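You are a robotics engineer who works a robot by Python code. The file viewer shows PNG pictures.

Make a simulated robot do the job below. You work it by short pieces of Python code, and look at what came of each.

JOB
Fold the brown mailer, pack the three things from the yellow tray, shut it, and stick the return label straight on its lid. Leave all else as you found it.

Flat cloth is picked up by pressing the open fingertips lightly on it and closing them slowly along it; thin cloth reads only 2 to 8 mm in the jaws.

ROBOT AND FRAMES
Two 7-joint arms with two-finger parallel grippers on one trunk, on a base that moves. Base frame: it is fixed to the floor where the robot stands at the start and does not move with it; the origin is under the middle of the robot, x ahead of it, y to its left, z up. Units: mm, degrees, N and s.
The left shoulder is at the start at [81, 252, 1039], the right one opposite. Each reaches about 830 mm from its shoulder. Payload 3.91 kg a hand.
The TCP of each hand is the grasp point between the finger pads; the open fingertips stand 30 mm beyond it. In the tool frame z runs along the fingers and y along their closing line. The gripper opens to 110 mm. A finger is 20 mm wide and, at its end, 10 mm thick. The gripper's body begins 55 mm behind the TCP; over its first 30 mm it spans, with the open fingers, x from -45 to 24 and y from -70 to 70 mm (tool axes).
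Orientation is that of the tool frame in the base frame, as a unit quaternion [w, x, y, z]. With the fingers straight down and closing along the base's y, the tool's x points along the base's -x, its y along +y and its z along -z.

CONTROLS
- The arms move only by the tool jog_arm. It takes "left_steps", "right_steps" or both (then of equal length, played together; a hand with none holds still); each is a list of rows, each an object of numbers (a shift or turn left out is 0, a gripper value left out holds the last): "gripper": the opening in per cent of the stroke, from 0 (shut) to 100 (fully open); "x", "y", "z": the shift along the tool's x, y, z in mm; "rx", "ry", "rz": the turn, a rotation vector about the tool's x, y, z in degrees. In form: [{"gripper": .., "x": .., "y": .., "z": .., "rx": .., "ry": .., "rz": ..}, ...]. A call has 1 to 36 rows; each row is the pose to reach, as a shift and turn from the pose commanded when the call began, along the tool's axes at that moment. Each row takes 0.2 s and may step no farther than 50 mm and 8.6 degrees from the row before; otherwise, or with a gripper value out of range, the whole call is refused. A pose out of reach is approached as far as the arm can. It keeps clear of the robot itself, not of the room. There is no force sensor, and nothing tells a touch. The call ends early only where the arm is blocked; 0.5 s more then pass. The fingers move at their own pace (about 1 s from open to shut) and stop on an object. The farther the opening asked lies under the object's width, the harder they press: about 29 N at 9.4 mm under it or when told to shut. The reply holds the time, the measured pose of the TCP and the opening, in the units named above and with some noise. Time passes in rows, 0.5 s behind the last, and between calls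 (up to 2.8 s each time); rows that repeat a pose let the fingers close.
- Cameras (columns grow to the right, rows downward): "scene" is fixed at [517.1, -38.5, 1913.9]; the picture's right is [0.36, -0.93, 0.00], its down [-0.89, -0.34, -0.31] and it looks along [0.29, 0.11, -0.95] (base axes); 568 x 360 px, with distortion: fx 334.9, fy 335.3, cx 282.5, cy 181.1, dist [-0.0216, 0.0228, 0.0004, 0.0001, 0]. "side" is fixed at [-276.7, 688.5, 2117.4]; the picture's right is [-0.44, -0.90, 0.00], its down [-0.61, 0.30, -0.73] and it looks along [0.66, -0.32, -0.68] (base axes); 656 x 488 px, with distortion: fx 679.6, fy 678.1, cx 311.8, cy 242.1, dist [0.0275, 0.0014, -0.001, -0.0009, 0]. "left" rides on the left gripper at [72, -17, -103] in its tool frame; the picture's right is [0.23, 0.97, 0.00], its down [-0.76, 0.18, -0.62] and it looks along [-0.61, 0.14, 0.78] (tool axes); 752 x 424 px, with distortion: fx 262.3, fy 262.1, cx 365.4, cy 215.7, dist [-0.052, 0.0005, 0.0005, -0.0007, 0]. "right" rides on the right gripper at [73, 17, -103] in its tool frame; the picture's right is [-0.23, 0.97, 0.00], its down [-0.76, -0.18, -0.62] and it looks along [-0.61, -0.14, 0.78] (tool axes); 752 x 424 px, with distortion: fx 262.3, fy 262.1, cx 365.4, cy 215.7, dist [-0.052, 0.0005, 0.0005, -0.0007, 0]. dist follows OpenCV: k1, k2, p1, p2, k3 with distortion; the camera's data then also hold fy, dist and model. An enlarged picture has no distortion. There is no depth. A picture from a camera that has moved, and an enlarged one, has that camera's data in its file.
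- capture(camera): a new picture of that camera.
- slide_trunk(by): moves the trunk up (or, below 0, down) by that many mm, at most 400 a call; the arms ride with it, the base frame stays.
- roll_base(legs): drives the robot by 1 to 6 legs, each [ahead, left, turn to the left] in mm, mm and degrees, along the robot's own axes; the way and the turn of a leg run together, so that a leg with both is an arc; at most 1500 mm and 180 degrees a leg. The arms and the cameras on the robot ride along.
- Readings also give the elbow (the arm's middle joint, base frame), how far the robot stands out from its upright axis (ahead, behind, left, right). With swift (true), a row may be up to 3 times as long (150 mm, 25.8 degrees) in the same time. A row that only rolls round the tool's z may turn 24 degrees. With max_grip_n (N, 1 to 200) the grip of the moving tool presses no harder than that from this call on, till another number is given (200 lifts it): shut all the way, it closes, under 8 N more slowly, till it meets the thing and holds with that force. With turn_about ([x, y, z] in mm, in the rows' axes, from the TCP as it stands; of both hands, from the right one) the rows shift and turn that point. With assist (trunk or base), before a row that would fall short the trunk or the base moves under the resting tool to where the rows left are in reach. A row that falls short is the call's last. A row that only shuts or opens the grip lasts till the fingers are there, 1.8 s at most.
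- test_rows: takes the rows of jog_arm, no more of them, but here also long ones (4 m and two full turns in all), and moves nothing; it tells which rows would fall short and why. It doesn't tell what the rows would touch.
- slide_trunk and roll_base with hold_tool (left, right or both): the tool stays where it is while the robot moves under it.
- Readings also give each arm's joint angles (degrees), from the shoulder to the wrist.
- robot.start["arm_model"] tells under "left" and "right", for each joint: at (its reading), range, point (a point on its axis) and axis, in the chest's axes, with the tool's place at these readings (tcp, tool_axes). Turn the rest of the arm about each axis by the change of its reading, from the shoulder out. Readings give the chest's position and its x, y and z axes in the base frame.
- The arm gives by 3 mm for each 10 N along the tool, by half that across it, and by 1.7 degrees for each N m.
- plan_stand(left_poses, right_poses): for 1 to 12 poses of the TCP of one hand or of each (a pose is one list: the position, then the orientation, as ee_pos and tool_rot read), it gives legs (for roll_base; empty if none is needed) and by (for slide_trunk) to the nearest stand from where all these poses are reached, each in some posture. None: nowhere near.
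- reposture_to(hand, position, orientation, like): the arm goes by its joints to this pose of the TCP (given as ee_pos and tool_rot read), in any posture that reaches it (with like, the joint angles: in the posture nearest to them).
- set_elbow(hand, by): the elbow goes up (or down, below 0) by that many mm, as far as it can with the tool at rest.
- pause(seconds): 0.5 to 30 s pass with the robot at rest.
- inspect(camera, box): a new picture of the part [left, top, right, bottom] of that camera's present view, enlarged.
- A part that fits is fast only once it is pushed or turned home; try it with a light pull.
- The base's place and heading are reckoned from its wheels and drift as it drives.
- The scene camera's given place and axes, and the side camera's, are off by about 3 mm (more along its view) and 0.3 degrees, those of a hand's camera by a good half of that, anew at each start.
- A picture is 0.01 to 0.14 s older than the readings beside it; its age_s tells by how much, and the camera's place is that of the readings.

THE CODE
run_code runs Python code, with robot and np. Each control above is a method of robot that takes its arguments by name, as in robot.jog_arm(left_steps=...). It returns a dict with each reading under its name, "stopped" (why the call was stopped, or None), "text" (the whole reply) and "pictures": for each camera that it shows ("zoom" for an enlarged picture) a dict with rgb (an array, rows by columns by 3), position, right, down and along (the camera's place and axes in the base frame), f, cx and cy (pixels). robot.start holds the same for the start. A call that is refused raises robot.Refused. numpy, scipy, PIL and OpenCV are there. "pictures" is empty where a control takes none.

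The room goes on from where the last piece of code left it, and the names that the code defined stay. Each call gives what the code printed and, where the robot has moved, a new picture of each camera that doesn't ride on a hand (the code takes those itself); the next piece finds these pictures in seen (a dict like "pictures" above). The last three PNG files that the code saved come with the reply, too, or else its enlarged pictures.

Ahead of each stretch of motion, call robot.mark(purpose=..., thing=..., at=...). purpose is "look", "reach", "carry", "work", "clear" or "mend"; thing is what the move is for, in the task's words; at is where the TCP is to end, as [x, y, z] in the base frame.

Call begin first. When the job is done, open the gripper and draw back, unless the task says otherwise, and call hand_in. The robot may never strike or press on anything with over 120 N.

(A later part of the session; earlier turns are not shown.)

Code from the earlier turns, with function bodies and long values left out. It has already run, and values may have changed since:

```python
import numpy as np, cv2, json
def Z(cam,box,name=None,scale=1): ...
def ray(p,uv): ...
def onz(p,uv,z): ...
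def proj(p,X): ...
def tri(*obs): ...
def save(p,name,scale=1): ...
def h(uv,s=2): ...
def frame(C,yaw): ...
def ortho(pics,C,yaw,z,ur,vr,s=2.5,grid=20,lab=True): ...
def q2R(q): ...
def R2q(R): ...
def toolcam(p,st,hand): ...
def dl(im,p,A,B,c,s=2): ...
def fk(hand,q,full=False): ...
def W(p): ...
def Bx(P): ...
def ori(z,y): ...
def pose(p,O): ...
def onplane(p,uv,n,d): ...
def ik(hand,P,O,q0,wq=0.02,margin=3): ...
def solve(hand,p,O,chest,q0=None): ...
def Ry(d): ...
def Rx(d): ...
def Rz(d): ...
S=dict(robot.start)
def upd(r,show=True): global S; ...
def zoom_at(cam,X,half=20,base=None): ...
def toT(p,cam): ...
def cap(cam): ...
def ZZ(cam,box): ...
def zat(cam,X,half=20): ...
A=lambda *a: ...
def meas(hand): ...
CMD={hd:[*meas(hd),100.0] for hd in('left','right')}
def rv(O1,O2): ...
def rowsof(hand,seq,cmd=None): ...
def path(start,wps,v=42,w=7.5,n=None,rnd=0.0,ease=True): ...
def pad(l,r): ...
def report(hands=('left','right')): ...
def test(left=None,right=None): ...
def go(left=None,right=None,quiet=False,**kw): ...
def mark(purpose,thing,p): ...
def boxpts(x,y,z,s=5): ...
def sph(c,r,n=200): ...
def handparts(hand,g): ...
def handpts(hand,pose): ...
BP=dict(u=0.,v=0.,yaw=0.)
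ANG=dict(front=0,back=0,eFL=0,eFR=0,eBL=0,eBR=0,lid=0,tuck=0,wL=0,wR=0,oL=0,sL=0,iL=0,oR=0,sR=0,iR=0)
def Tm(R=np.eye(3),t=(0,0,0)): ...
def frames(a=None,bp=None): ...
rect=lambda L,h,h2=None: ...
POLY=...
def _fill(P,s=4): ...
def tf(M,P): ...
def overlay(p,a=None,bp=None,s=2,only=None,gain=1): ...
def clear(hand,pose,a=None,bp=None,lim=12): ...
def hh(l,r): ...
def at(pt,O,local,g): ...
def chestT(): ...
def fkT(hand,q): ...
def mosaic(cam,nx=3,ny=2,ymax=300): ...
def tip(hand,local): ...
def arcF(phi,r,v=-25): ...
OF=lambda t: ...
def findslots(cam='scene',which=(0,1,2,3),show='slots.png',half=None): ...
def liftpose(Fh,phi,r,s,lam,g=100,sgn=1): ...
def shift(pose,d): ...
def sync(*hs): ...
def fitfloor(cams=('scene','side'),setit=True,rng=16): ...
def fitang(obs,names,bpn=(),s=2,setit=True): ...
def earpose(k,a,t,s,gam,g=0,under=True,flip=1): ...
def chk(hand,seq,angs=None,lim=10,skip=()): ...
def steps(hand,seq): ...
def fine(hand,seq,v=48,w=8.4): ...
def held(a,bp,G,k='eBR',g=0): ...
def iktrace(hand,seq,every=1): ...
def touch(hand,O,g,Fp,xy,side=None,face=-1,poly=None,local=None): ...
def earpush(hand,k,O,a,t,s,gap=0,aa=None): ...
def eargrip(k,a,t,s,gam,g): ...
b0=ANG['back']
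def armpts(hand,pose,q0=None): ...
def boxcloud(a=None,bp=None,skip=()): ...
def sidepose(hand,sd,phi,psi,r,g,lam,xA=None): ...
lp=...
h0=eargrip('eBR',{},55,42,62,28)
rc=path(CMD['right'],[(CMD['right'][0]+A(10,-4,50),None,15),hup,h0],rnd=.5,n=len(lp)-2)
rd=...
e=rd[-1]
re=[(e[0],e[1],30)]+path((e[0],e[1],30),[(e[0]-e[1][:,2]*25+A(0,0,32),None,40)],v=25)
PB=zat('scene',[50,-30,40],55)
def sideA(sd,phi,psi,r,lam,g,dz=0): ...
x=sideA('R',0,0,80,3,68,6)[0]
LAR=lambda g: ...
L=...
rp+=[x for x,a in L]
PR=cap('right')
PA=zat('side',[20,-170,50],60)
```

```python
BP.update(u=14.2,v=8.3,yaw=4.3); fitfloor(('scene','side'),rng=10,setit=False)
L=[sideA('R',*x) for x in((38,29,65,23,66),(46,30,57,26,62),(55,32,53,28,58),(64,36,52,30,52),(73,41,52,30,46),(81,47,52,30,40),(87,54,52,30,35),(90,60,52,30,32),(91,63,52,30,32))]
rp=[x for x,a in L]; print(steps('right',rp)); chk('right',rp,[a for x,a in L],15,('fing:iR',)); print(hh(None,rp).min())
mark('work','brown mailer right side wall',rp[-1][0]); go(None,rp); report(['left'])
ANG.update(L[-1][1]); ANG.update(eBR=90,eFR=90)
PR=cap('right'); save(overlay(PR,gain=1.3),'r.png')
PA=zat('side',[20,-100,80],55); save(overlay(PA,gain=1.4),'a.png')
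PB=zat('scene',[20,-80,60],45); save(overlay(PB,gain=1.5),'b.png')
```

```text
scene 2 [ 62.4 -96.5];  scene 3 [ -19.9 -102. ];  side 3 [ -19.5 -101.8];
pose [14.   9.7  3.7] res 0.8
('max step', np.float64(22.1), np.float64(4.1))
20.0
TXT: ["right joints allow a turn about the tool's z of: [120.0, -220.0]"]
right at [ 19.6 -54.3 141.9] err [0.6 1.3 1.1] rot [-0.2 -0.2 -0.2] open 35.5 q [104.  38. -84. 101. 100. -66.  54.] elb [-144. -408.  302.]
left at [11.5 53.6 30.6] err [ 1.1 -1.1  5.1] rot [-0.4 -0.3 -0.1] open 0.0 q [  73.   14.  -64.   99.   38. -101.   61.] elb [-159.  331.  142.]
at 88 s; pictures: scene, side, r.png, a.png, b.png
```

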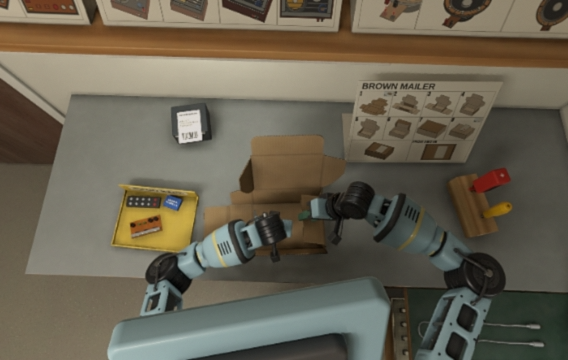

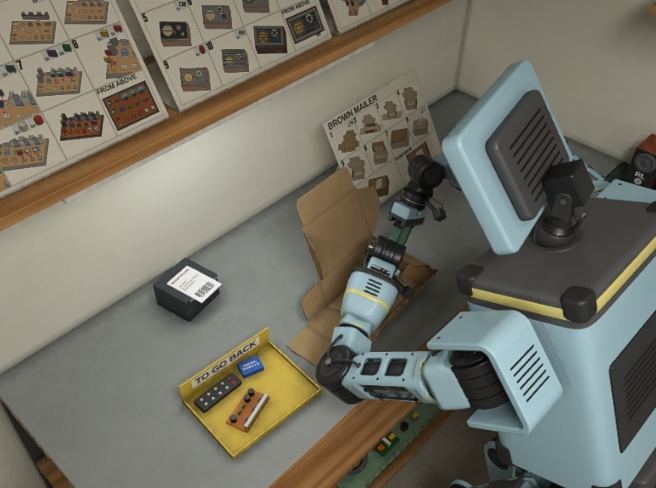

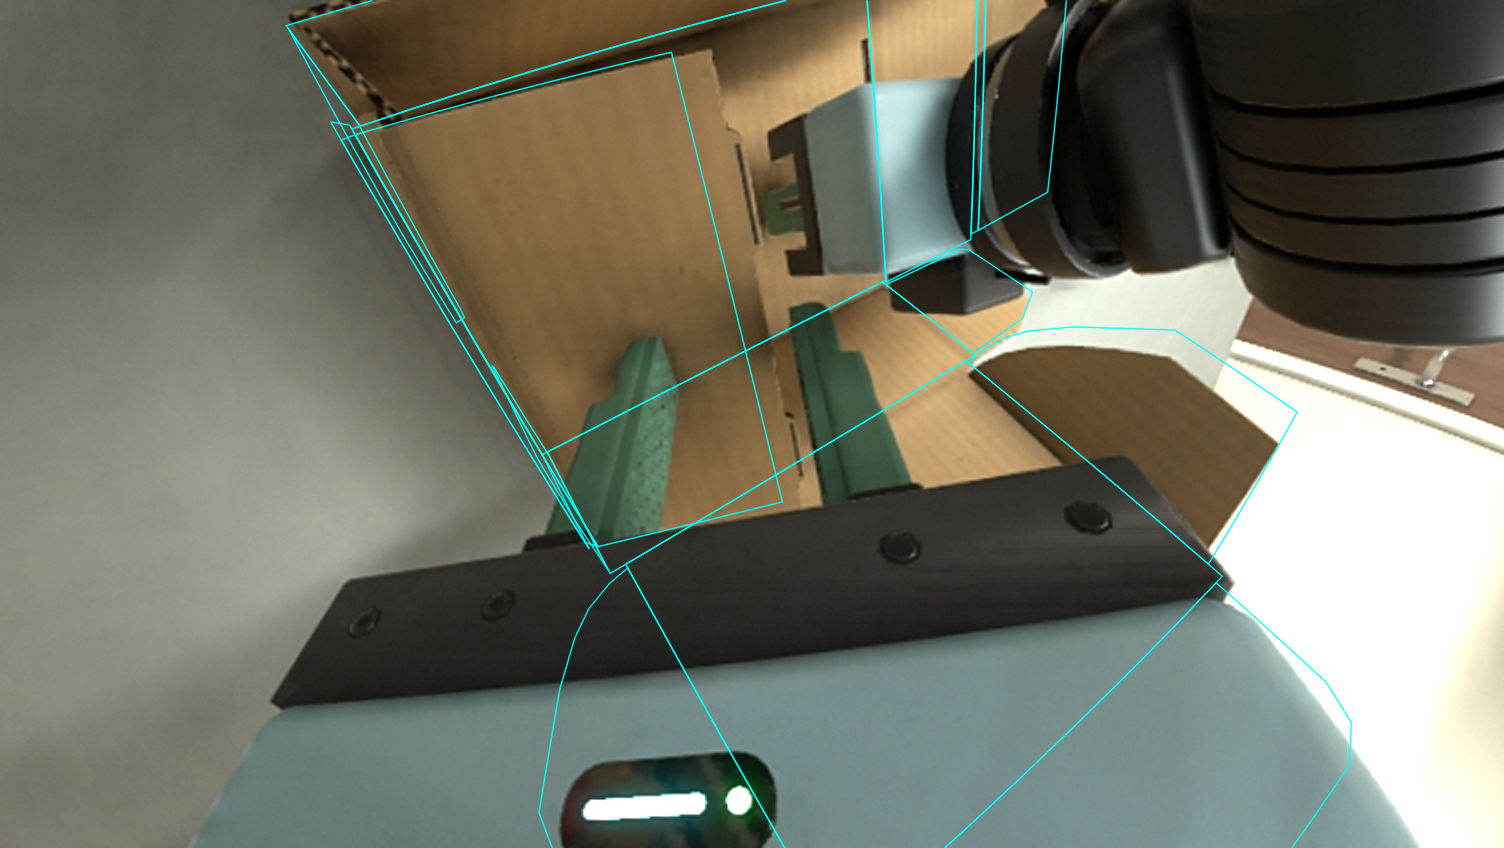

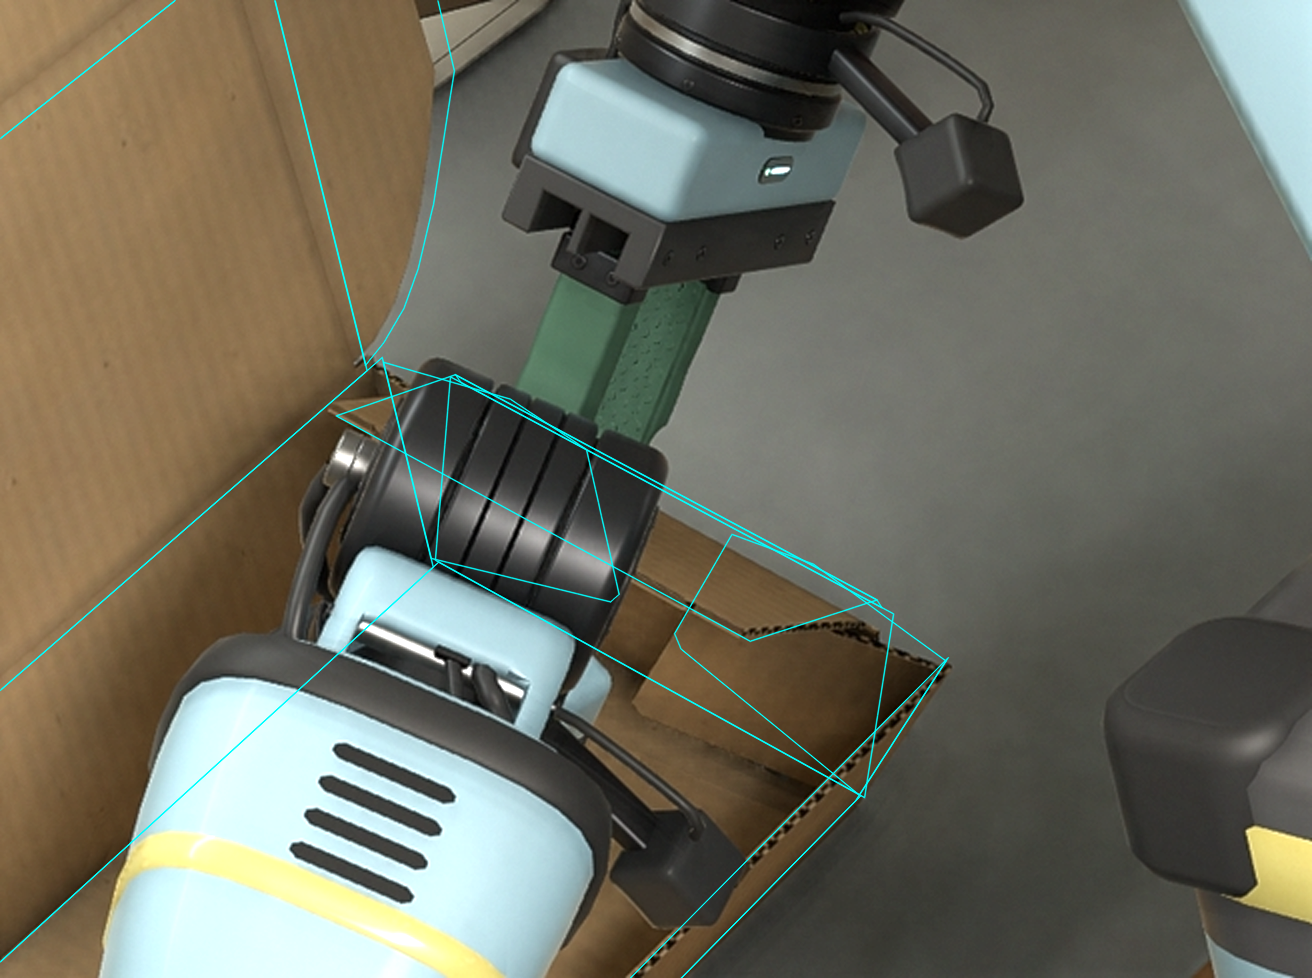

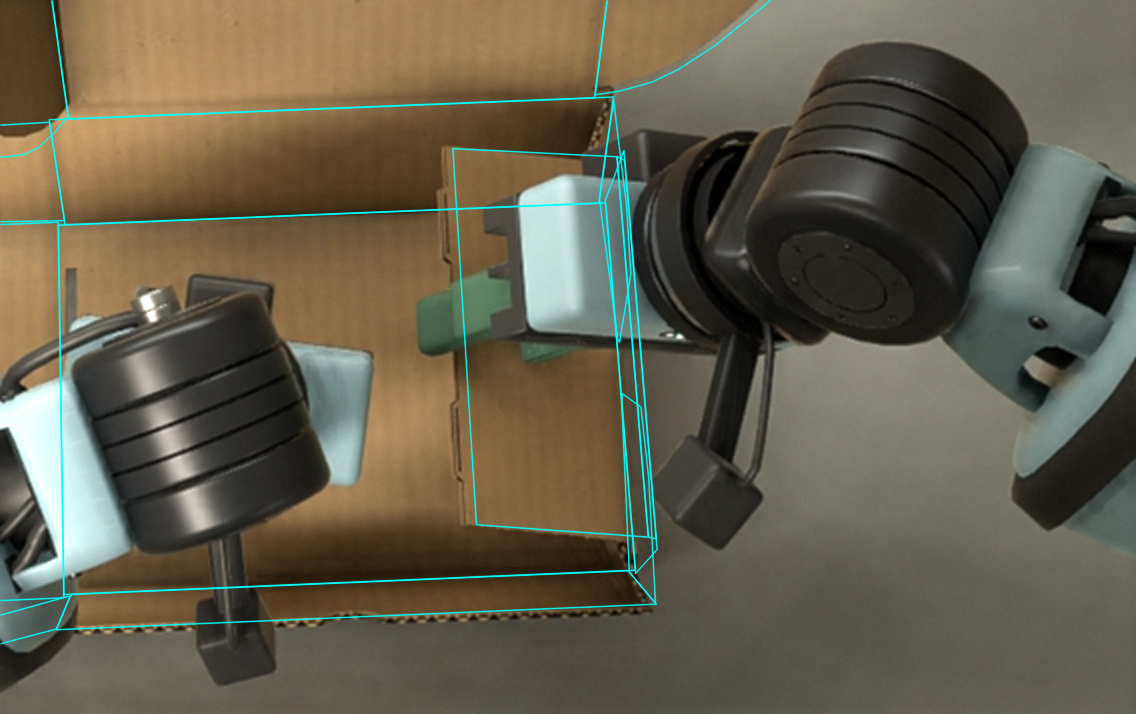

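```python
BP.update(u=14.2,v=9.5,yaw=4.0)
fitang([(PA,(328,409),'iR',(74,71)),(PA,(745,634),'iR',(74,-71)),(PB,(442,146),'iR',(74,71)),(PB,(464,524),'iR',(74,-71)),(PA,(879,637),'oR',(77.5,-78)),(PA,(948,664),'front',(76.7,112.7)),(PB,(654,610),'front',(76.7,112.7)),(PB,(609,89),'back',(76.7,-112.7)),(PA,(367,352),'back',(76.7,-112.7)),(PA,(635,703),'eFR',(72,-7))],['oR','sR','iR','front','back','eFR'])
PL=cap('left'); save(overlay(PL,gain=1.5),'l.png')
PL2=ZZ('left',[0,0,250,330]); save(overlay(PL2,gain=1.5,s=1.5),'l2.png')
PA2=zat('side',[-50,-100,70],22); save(overlay(PA2,gain=1.7),'a.png')
```

```text
{'oR': 97.0, 'sR': 6.7, 'iR': 45.5, 'front': 72.9, 'back': 67.1, 'eFR': 114.4} res mm [ 0.3 -0.2 -0.6  0.4  0.3 -0.5 -0.  -0.3 -1.  -0.9  0.5  0.2 -1.  -0.4  0.5 -0.6  0.4  1.3 -0.3 -0.1]
at 88 s; pictures: l.png, l2.png, a.png
```

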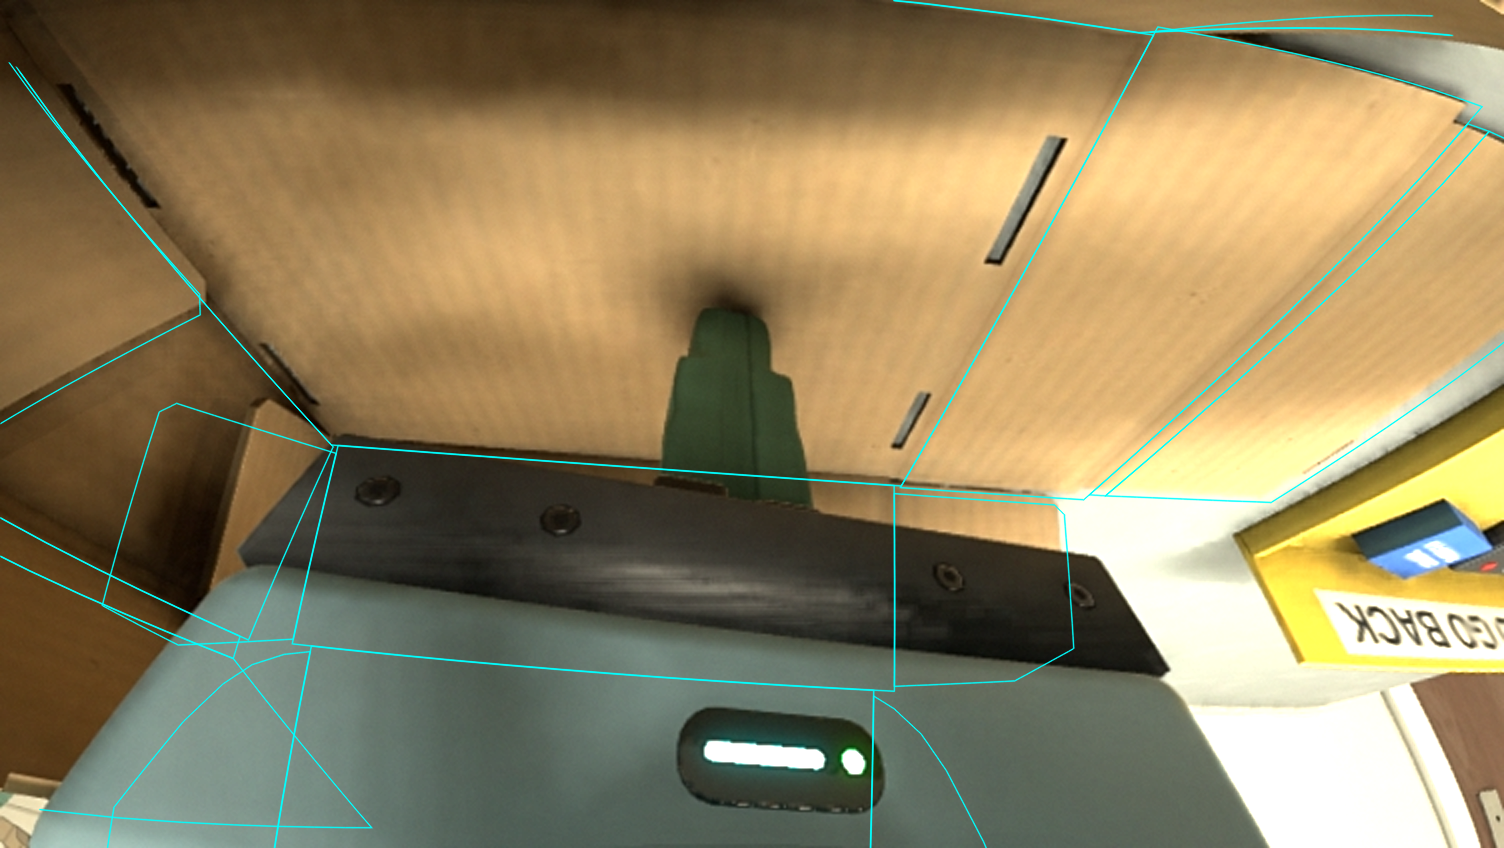

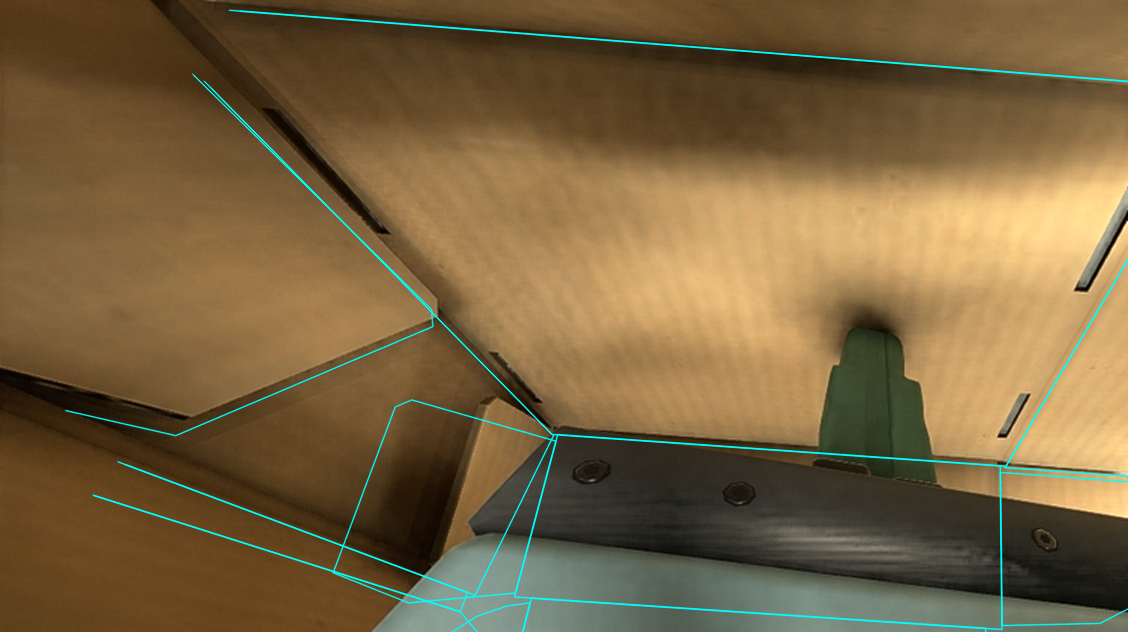

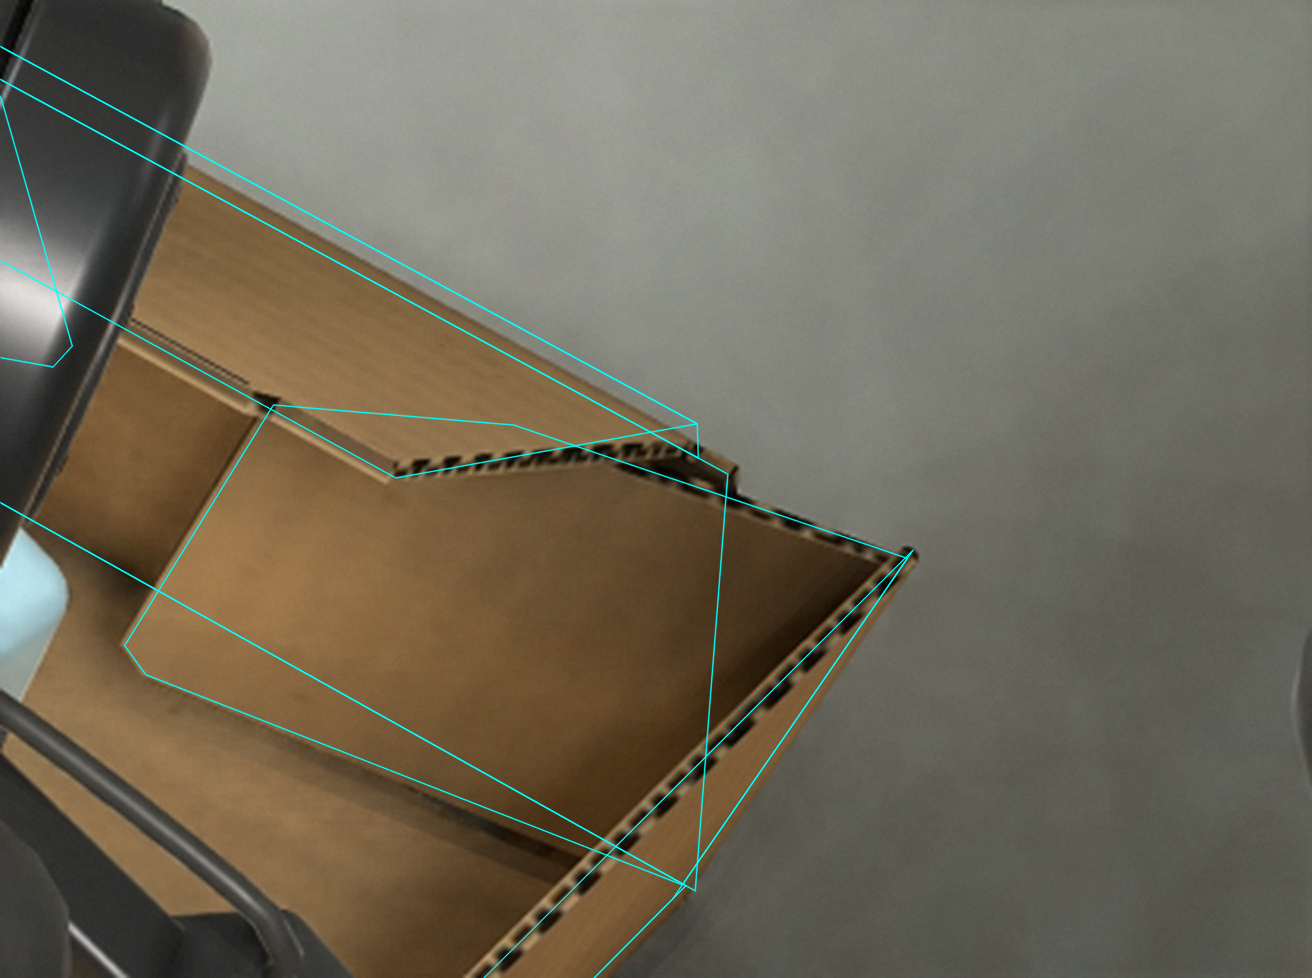

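```python
ANG.update(eBR=114)
q=tf(np.linalg.inv(frames()['iR']),tip('right',LAR(32))); print('A on inner wall',q)
sync('right'); CMD['right'][2]=32
def sideT(hand,sd,phi,psi,r,g,lam,side=0,split=.42):
    """side=0: outer pad at r, whichever finger touches; side=1: inner finger's pad edge at r"""
    a={'o'+sd:phi,'s'+sd:psi*split,'i'+sd:psi*(1-split)}; F=frames(a)['i'+sd]; F0=frames({'o'+sd:0})['o'+sd]; l=np.radians(lam); sg=-1 if sd=='R' else 1
    O=F0[:3,:3]@ori([-np.sin(l),0,-np.cos(l)],sg*A(np.cos(l),0,-np.sin(l)))
    if side: return touch(hand,O,g,F,(r,0),side=-sg,poly=POLY['i'+sd]),a
    return touch(hand,O,g,F,(r,0),poly=POLY['i'+sd],local=[0,sg*g*.55,30]),a
r0=q[0]
L=[sideT('right','R',*x) for x in((95,59,r0,27,32),(93,64,r0,18,31),(92,68,r0,9,28),(91,70,r0,0,22))]
L+=[sideT('right','R',*x,side=1) for x in((91,70,r0,0,15),(91,70,r0,10,13),(91,70,r0,20,13),(91,70,r0,30,13),(91,70,r0,40,13),(91,71,r0,50,13),(91,72,r0,60,13),(91,74,r0,66,13))]
rp=[x for x,a in L]; print(steps('right',rp)); chk('right',rp,[a for x,a in L],8,('fing:iR',)); print(hh(None,rp).min())
print([tf(np.linalg.inv(frames({'oR':0})['oR']),x[0]+x[1]@A(*LAR(x[2]))).round() for x in rp[4:]])
mark('work','brown mailer right inner wall',rp[-1][0]); go(None,rp)
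ANG.update(L[-1][1]); ANG.update(eBR=95,eFR=95)
PR=cap('right'); save(overlay(PR,gain=1.3),'r.png')
PA=zat('side',[0,-100,80],45); save(overlay(PA,gain=1.5),'a.png')
PB=zat('scene',[20,-80,60],45); save(overlay(PB,gain=1.5),'b.png')
```

```text
A on inner wall [47.2  1.1 -0.6]
('max step', np.float64(6.8), np.float64(7.0))
   8 {'fing:sR': 7.2}
24.0
[array([-49.,  -0., 101.]), array([-38.,   0.,  99.]), array([-27.,  -0.,  96.]), array([-17.,  -0.,  94.]), array([-6.,  0., 91.]), array([ 4.,  0., 88.]), array([15.,  0., 84.]), array([20., -0., 81.])]
TXT: ["right joints allow a turn about the tool's z of: [110.0, -230.0]"]
right at [ 19.8 -97.4 118.3] err [-1.9  0.2  1.3] rot [-0.7  0.   0.2] open 72.9 q [109.  37. -91. 101.  93. -75.  59.] elb [-141. -407.  322.]
at 91 s; pictures: scene, side, r.png, a.png, b.png
```

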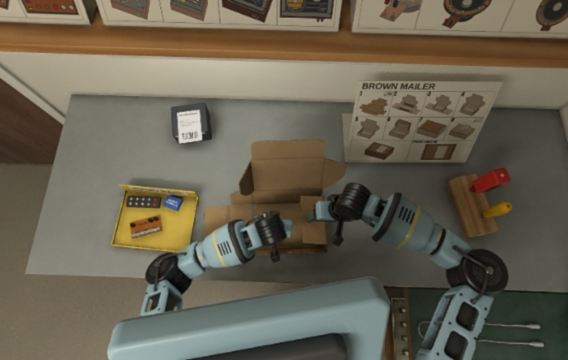

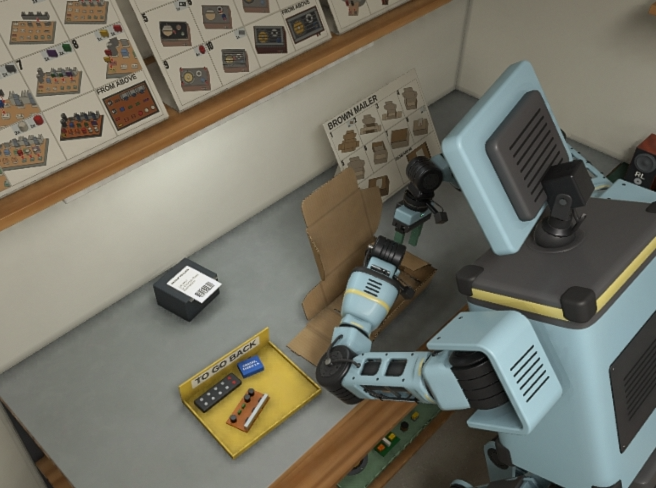

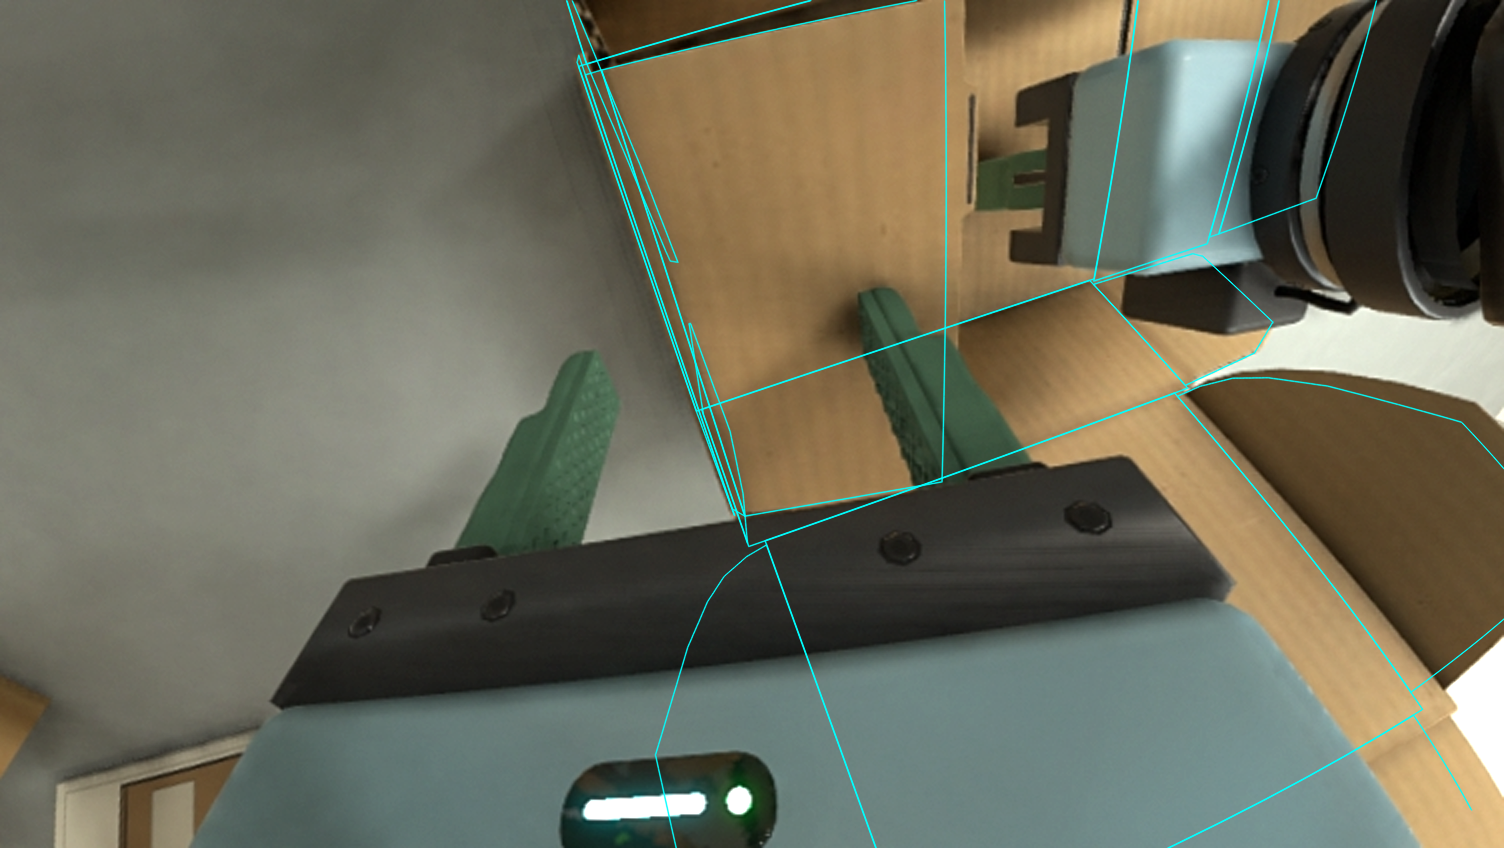

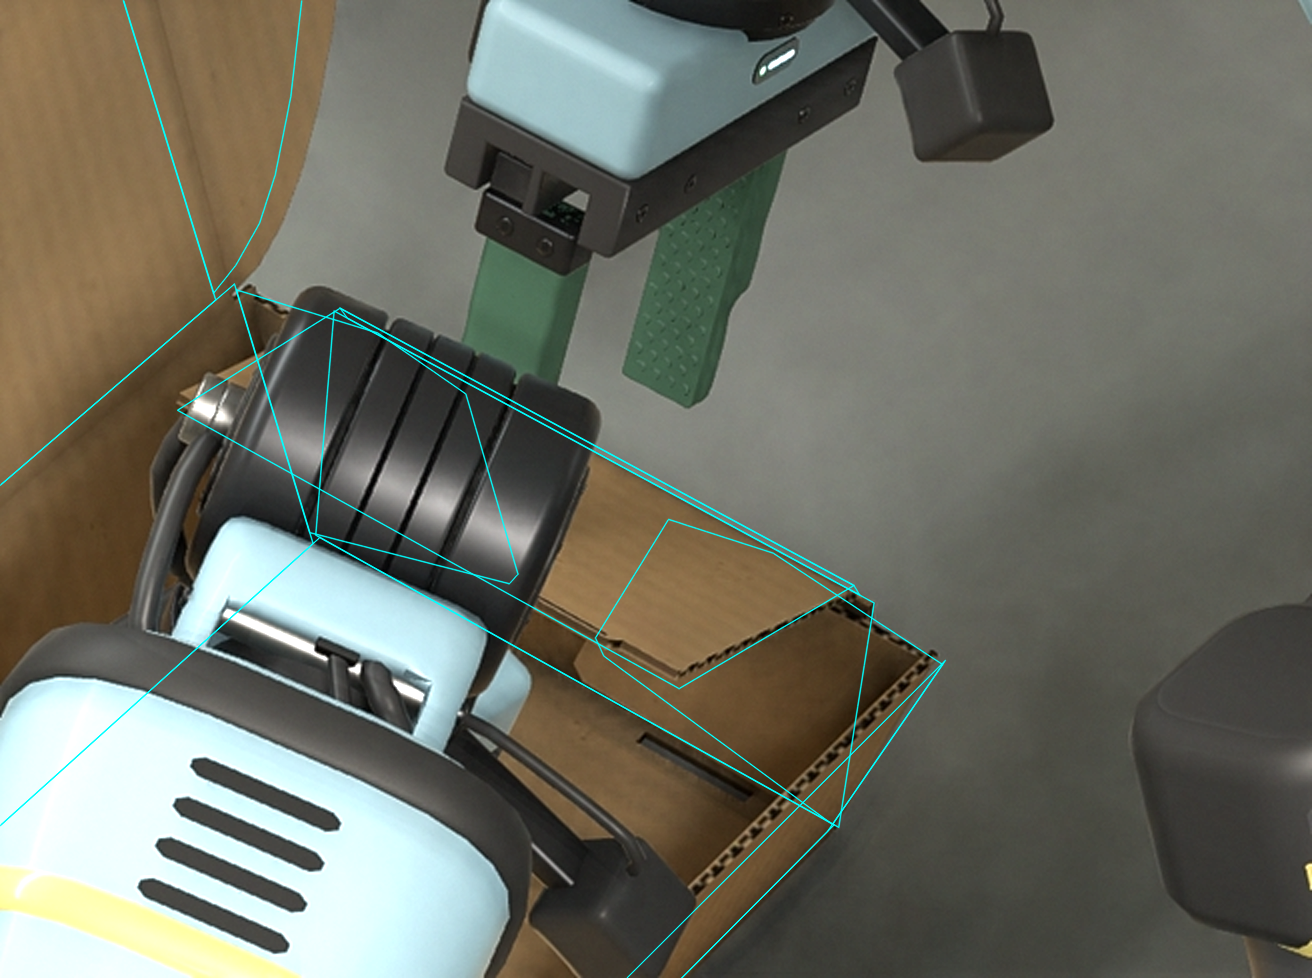

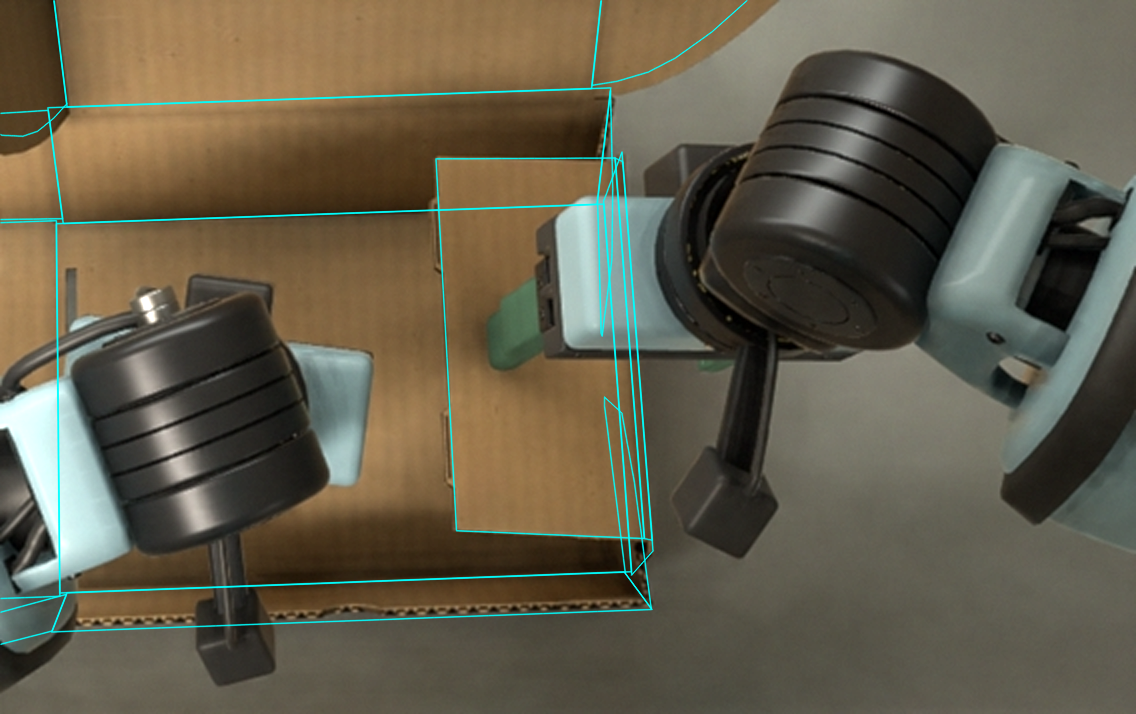

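```python
def straddle(hand,sd,psi,r,xA,lam,phi=90,split=.46):
    g=40; sg=-1 if sd=='R' else 1; Fi=np.linalg.inv(frames({'o'+sd:0})['o'+sd])
    for it in range(4):
        x,a=sideT(hand,sd,phi,psi,r,g,lam,side=1,split=split)
        g+=(xA-tf(Fi,x[0]+x[1]@A(0,sg*g*.55,30))[0])/1.1/np.cos(np.radians(lam))
    return sideT(hand,sd,phi,psi,r,max(g,0),lam,side=1,split=split)
L=[straddle('right','R',*x) for x in((82,48,20,13),(93,49,17,13),(105,51,11,12),(117,53,5,10),(128,55,2.5,8),(138,56,2,6),(145,57,2,5))]
rp=[x for x,a in L]; print([round(x[2]) for x in rp],steps('right',rp)); print(hh(None,rp).min())
mark('work','brown mailer right inner wall',rp[-1][0]); go(None,rp); report(['left'])
ANG.update(L[-1][1]); ANG.update(eBR=92,eFR=92,front=82,back=80)
PR=cap('right'); save(overlay(PR,gain=1.3),'r.png')
PA=zat('side',[0,-100,80],45); save(overlay(PA,gain=1.5),'a.png')
PB=zat('scene',[20,-80,60],45); save(overlay(PB,gain=1.5),'b.png')
```

```text
[67, 66, 61, 54, 48, 43, 38] ('max step', np.float64(10.7), np.float64(2.0))
44.0
STOPPED: stopped in row 7 (right hand): the arm was blocked; the commanded pose is now the measured one
TXT: ["right joints allow a turn about the tool's z of: [110.0, -230.0]", 'stopped in row 7 (right hand): the arm was blocked; the commanded pose is now the measured one']
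left at [12.5 53.4 30.6] err [ 2.  -1.4  5.1] rot [-0.2 -1.  -0. ] open 0.0 q [  73.   14.  -64.  100.   38. -101.   62.] elb [-157.  331.  138.]
right at [ 21.1 -81.  107.5] err [-0.   8.4 46.4] rot [-8.9 -0.8 -0.5] open 47.6 q [107.  35. -90. 101.  90. -75.  60.] elb [-133. -395.  310.]
Traceback (most recent call last):
  File "code66", line 10, in <module>
    mark('work','brown mailer right inner wall',rp[-1][0]); go(None,rp); report(['left'])
                                                            ~~^^^^^^^^^
  File "code19", line 53, in go
    if r.get('stopped'): report(); raise RuntimeError('stopped')
                                   ^^^^^^^^^^^^^^^^^^^^^^^^^^^^^
RuntimeError: stopped
at 92 s; pictures: scene, side
```

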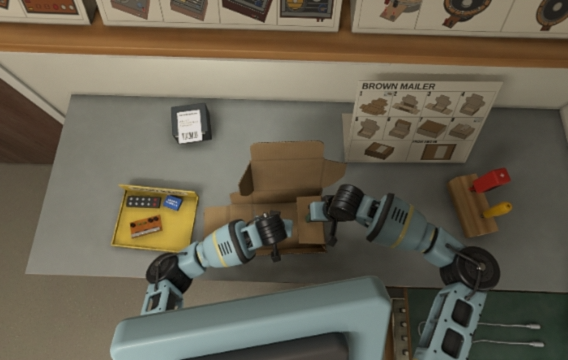

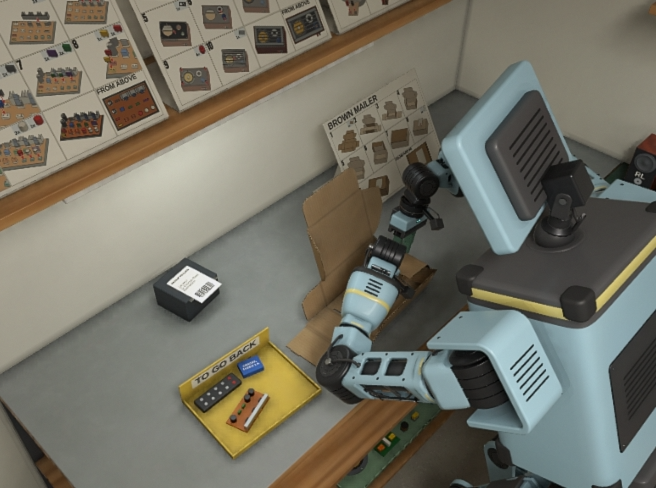

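```python
sync('right'); CMD['right'][2]=S['right_opening']/1.1
ANG.update(oR=93,sR=35,iR=45,front=76,back=71,eBR=105,eFR=105)
PR=cap('right'); save(overlay(PR,gain=1.3,only=()),'r.png')
PA=zat('side',[-10,-90,70],32); save(overlay(PA,gain=1.6),'a.png')
PL=cap('left'); save(overlay(PL,gain=1.6),'l.png')
```

```text
at 92 s; pictures: r.png, a.png, l.png
```

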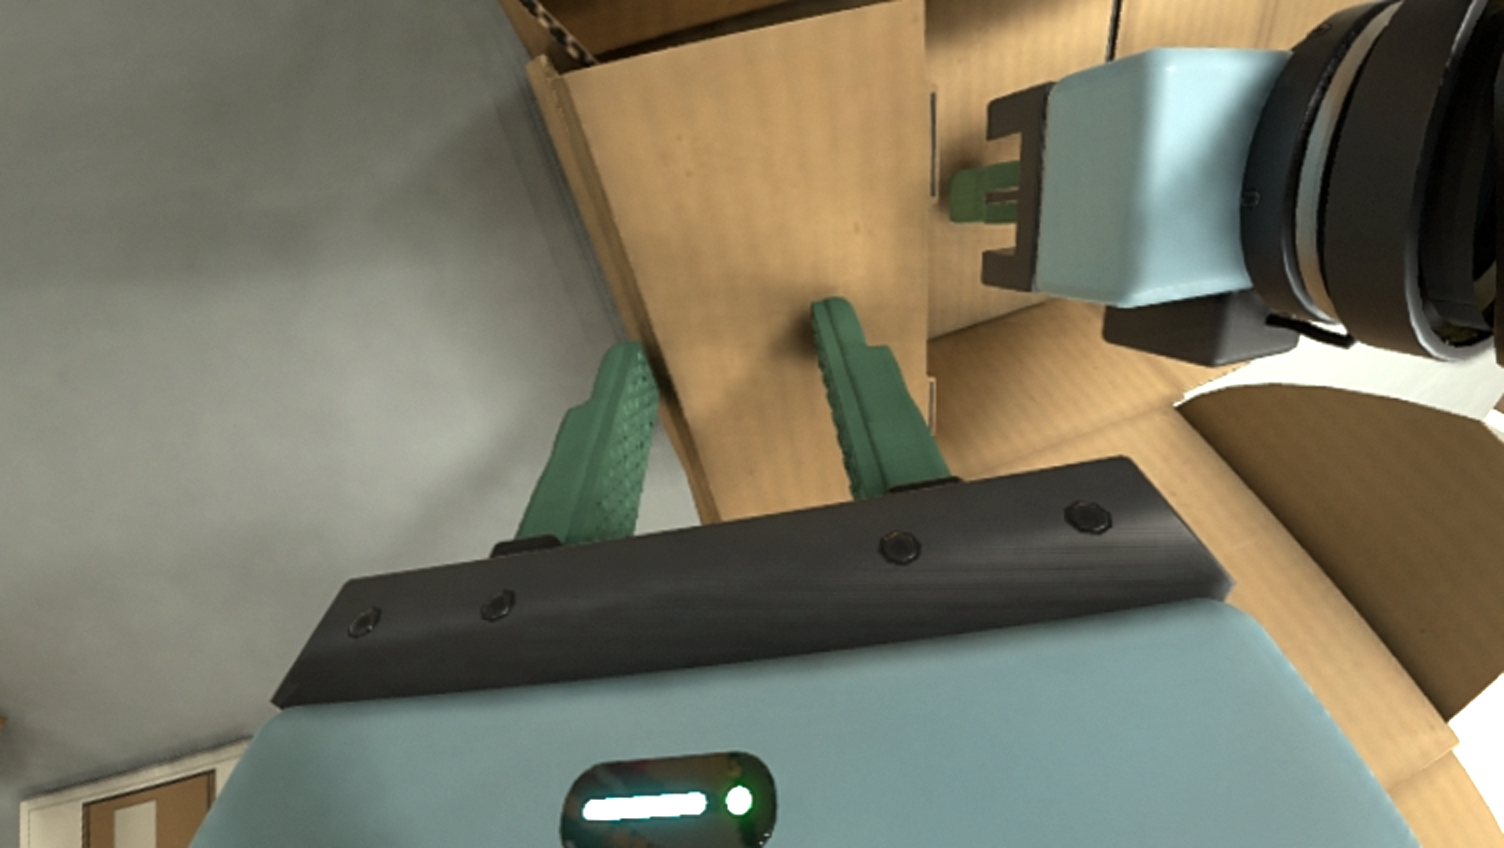

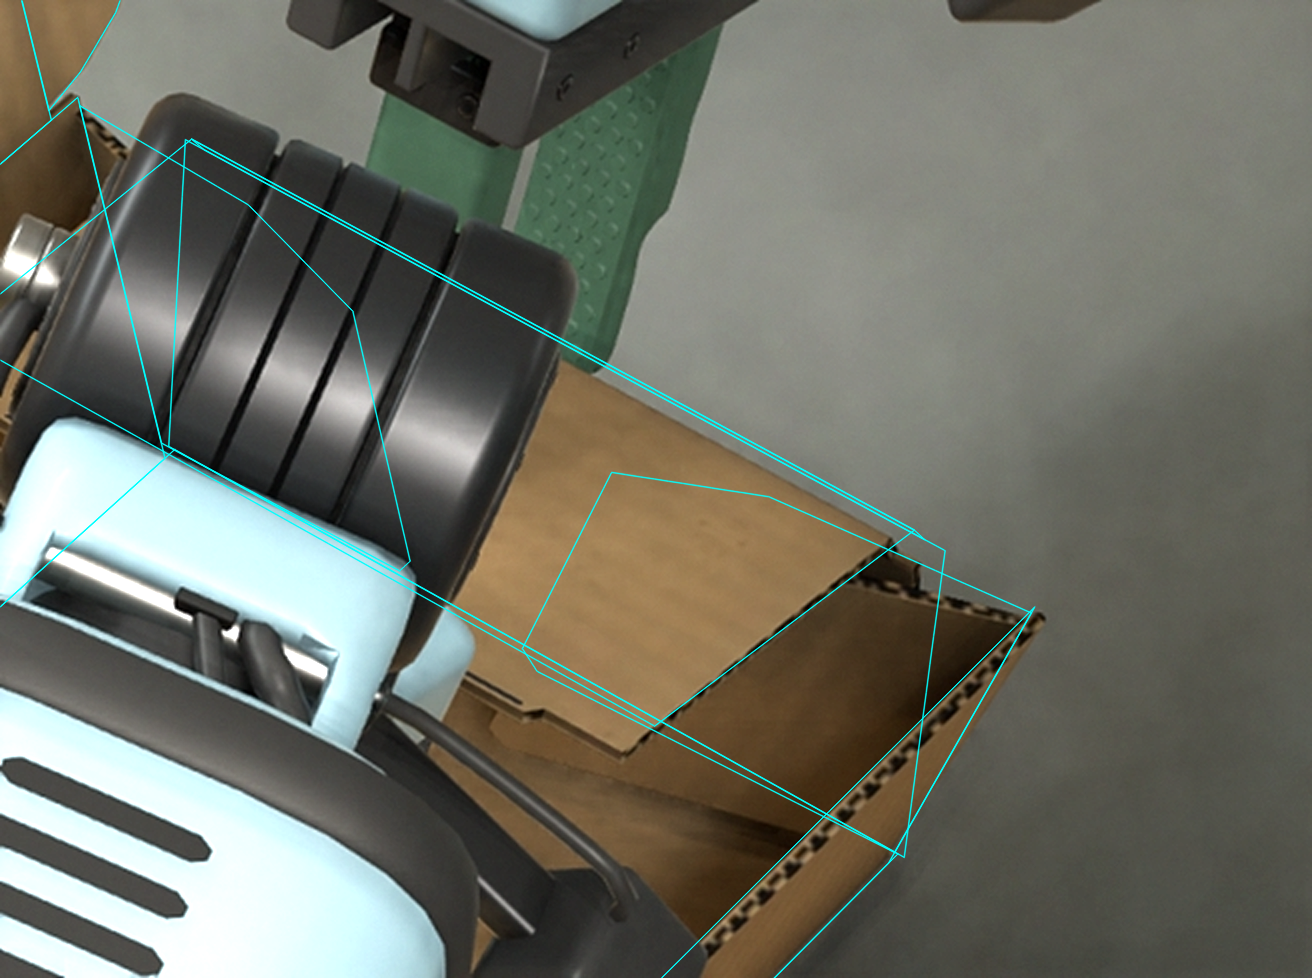

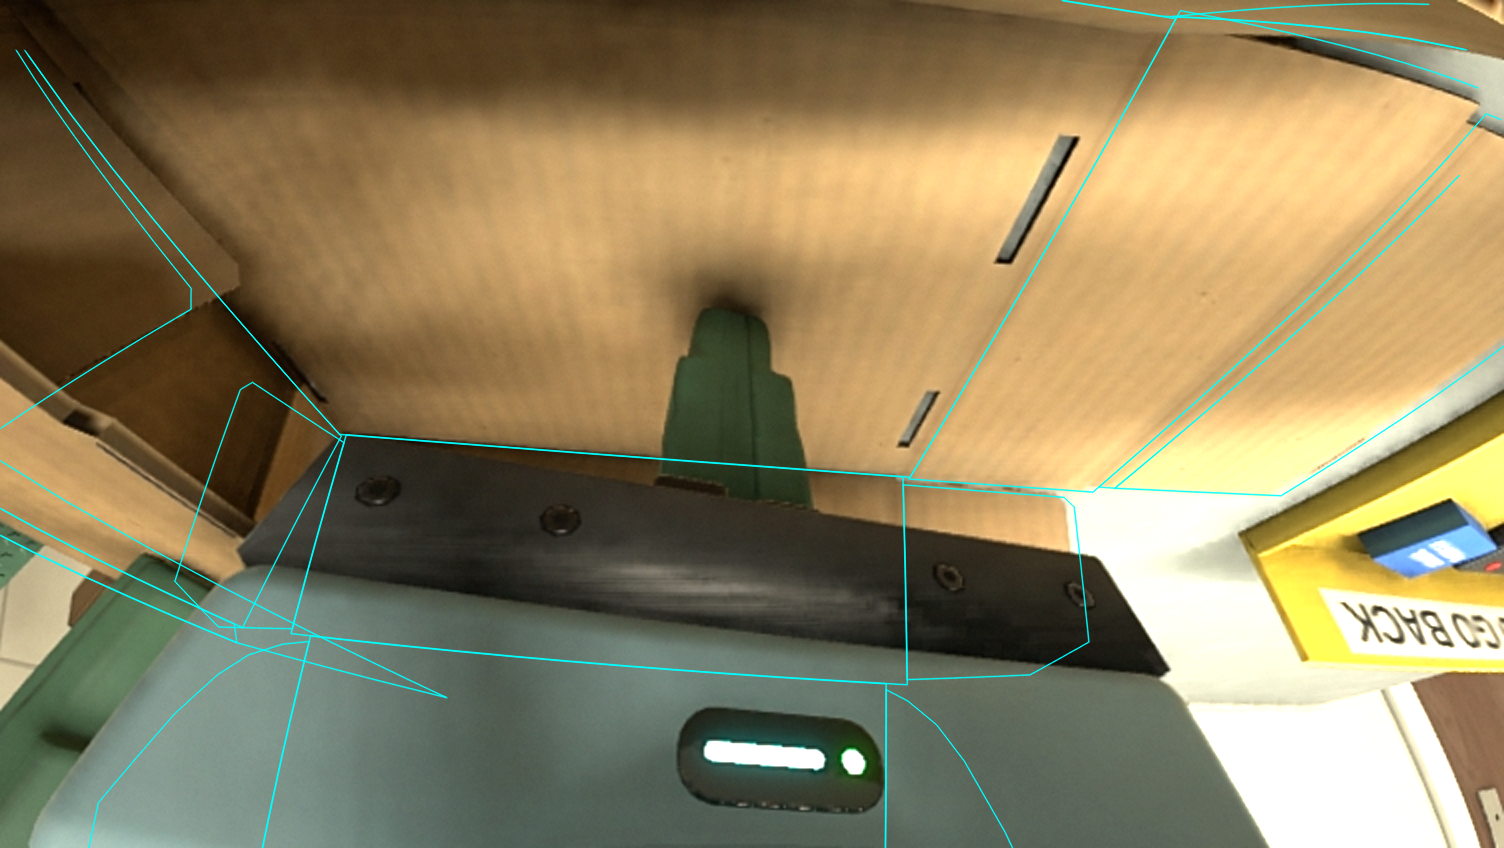

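```python
PB=zat('scene',[20,-80,60],40); save(overlay(PB,gain=1.6),'b.png')
PL2=ZZ('left',[0,30,200,330]); save(overlay(PL2,gain=1.6,s=2,only=()),'l2.png')
PR2=ZZ('right',[230,0,430,110]); save(overlay(PR2,gain=1.6,s=1.6,only=()),'r2.png')
```

```text
at 92 s; pictures: b.png, l2.png, r2.png
```

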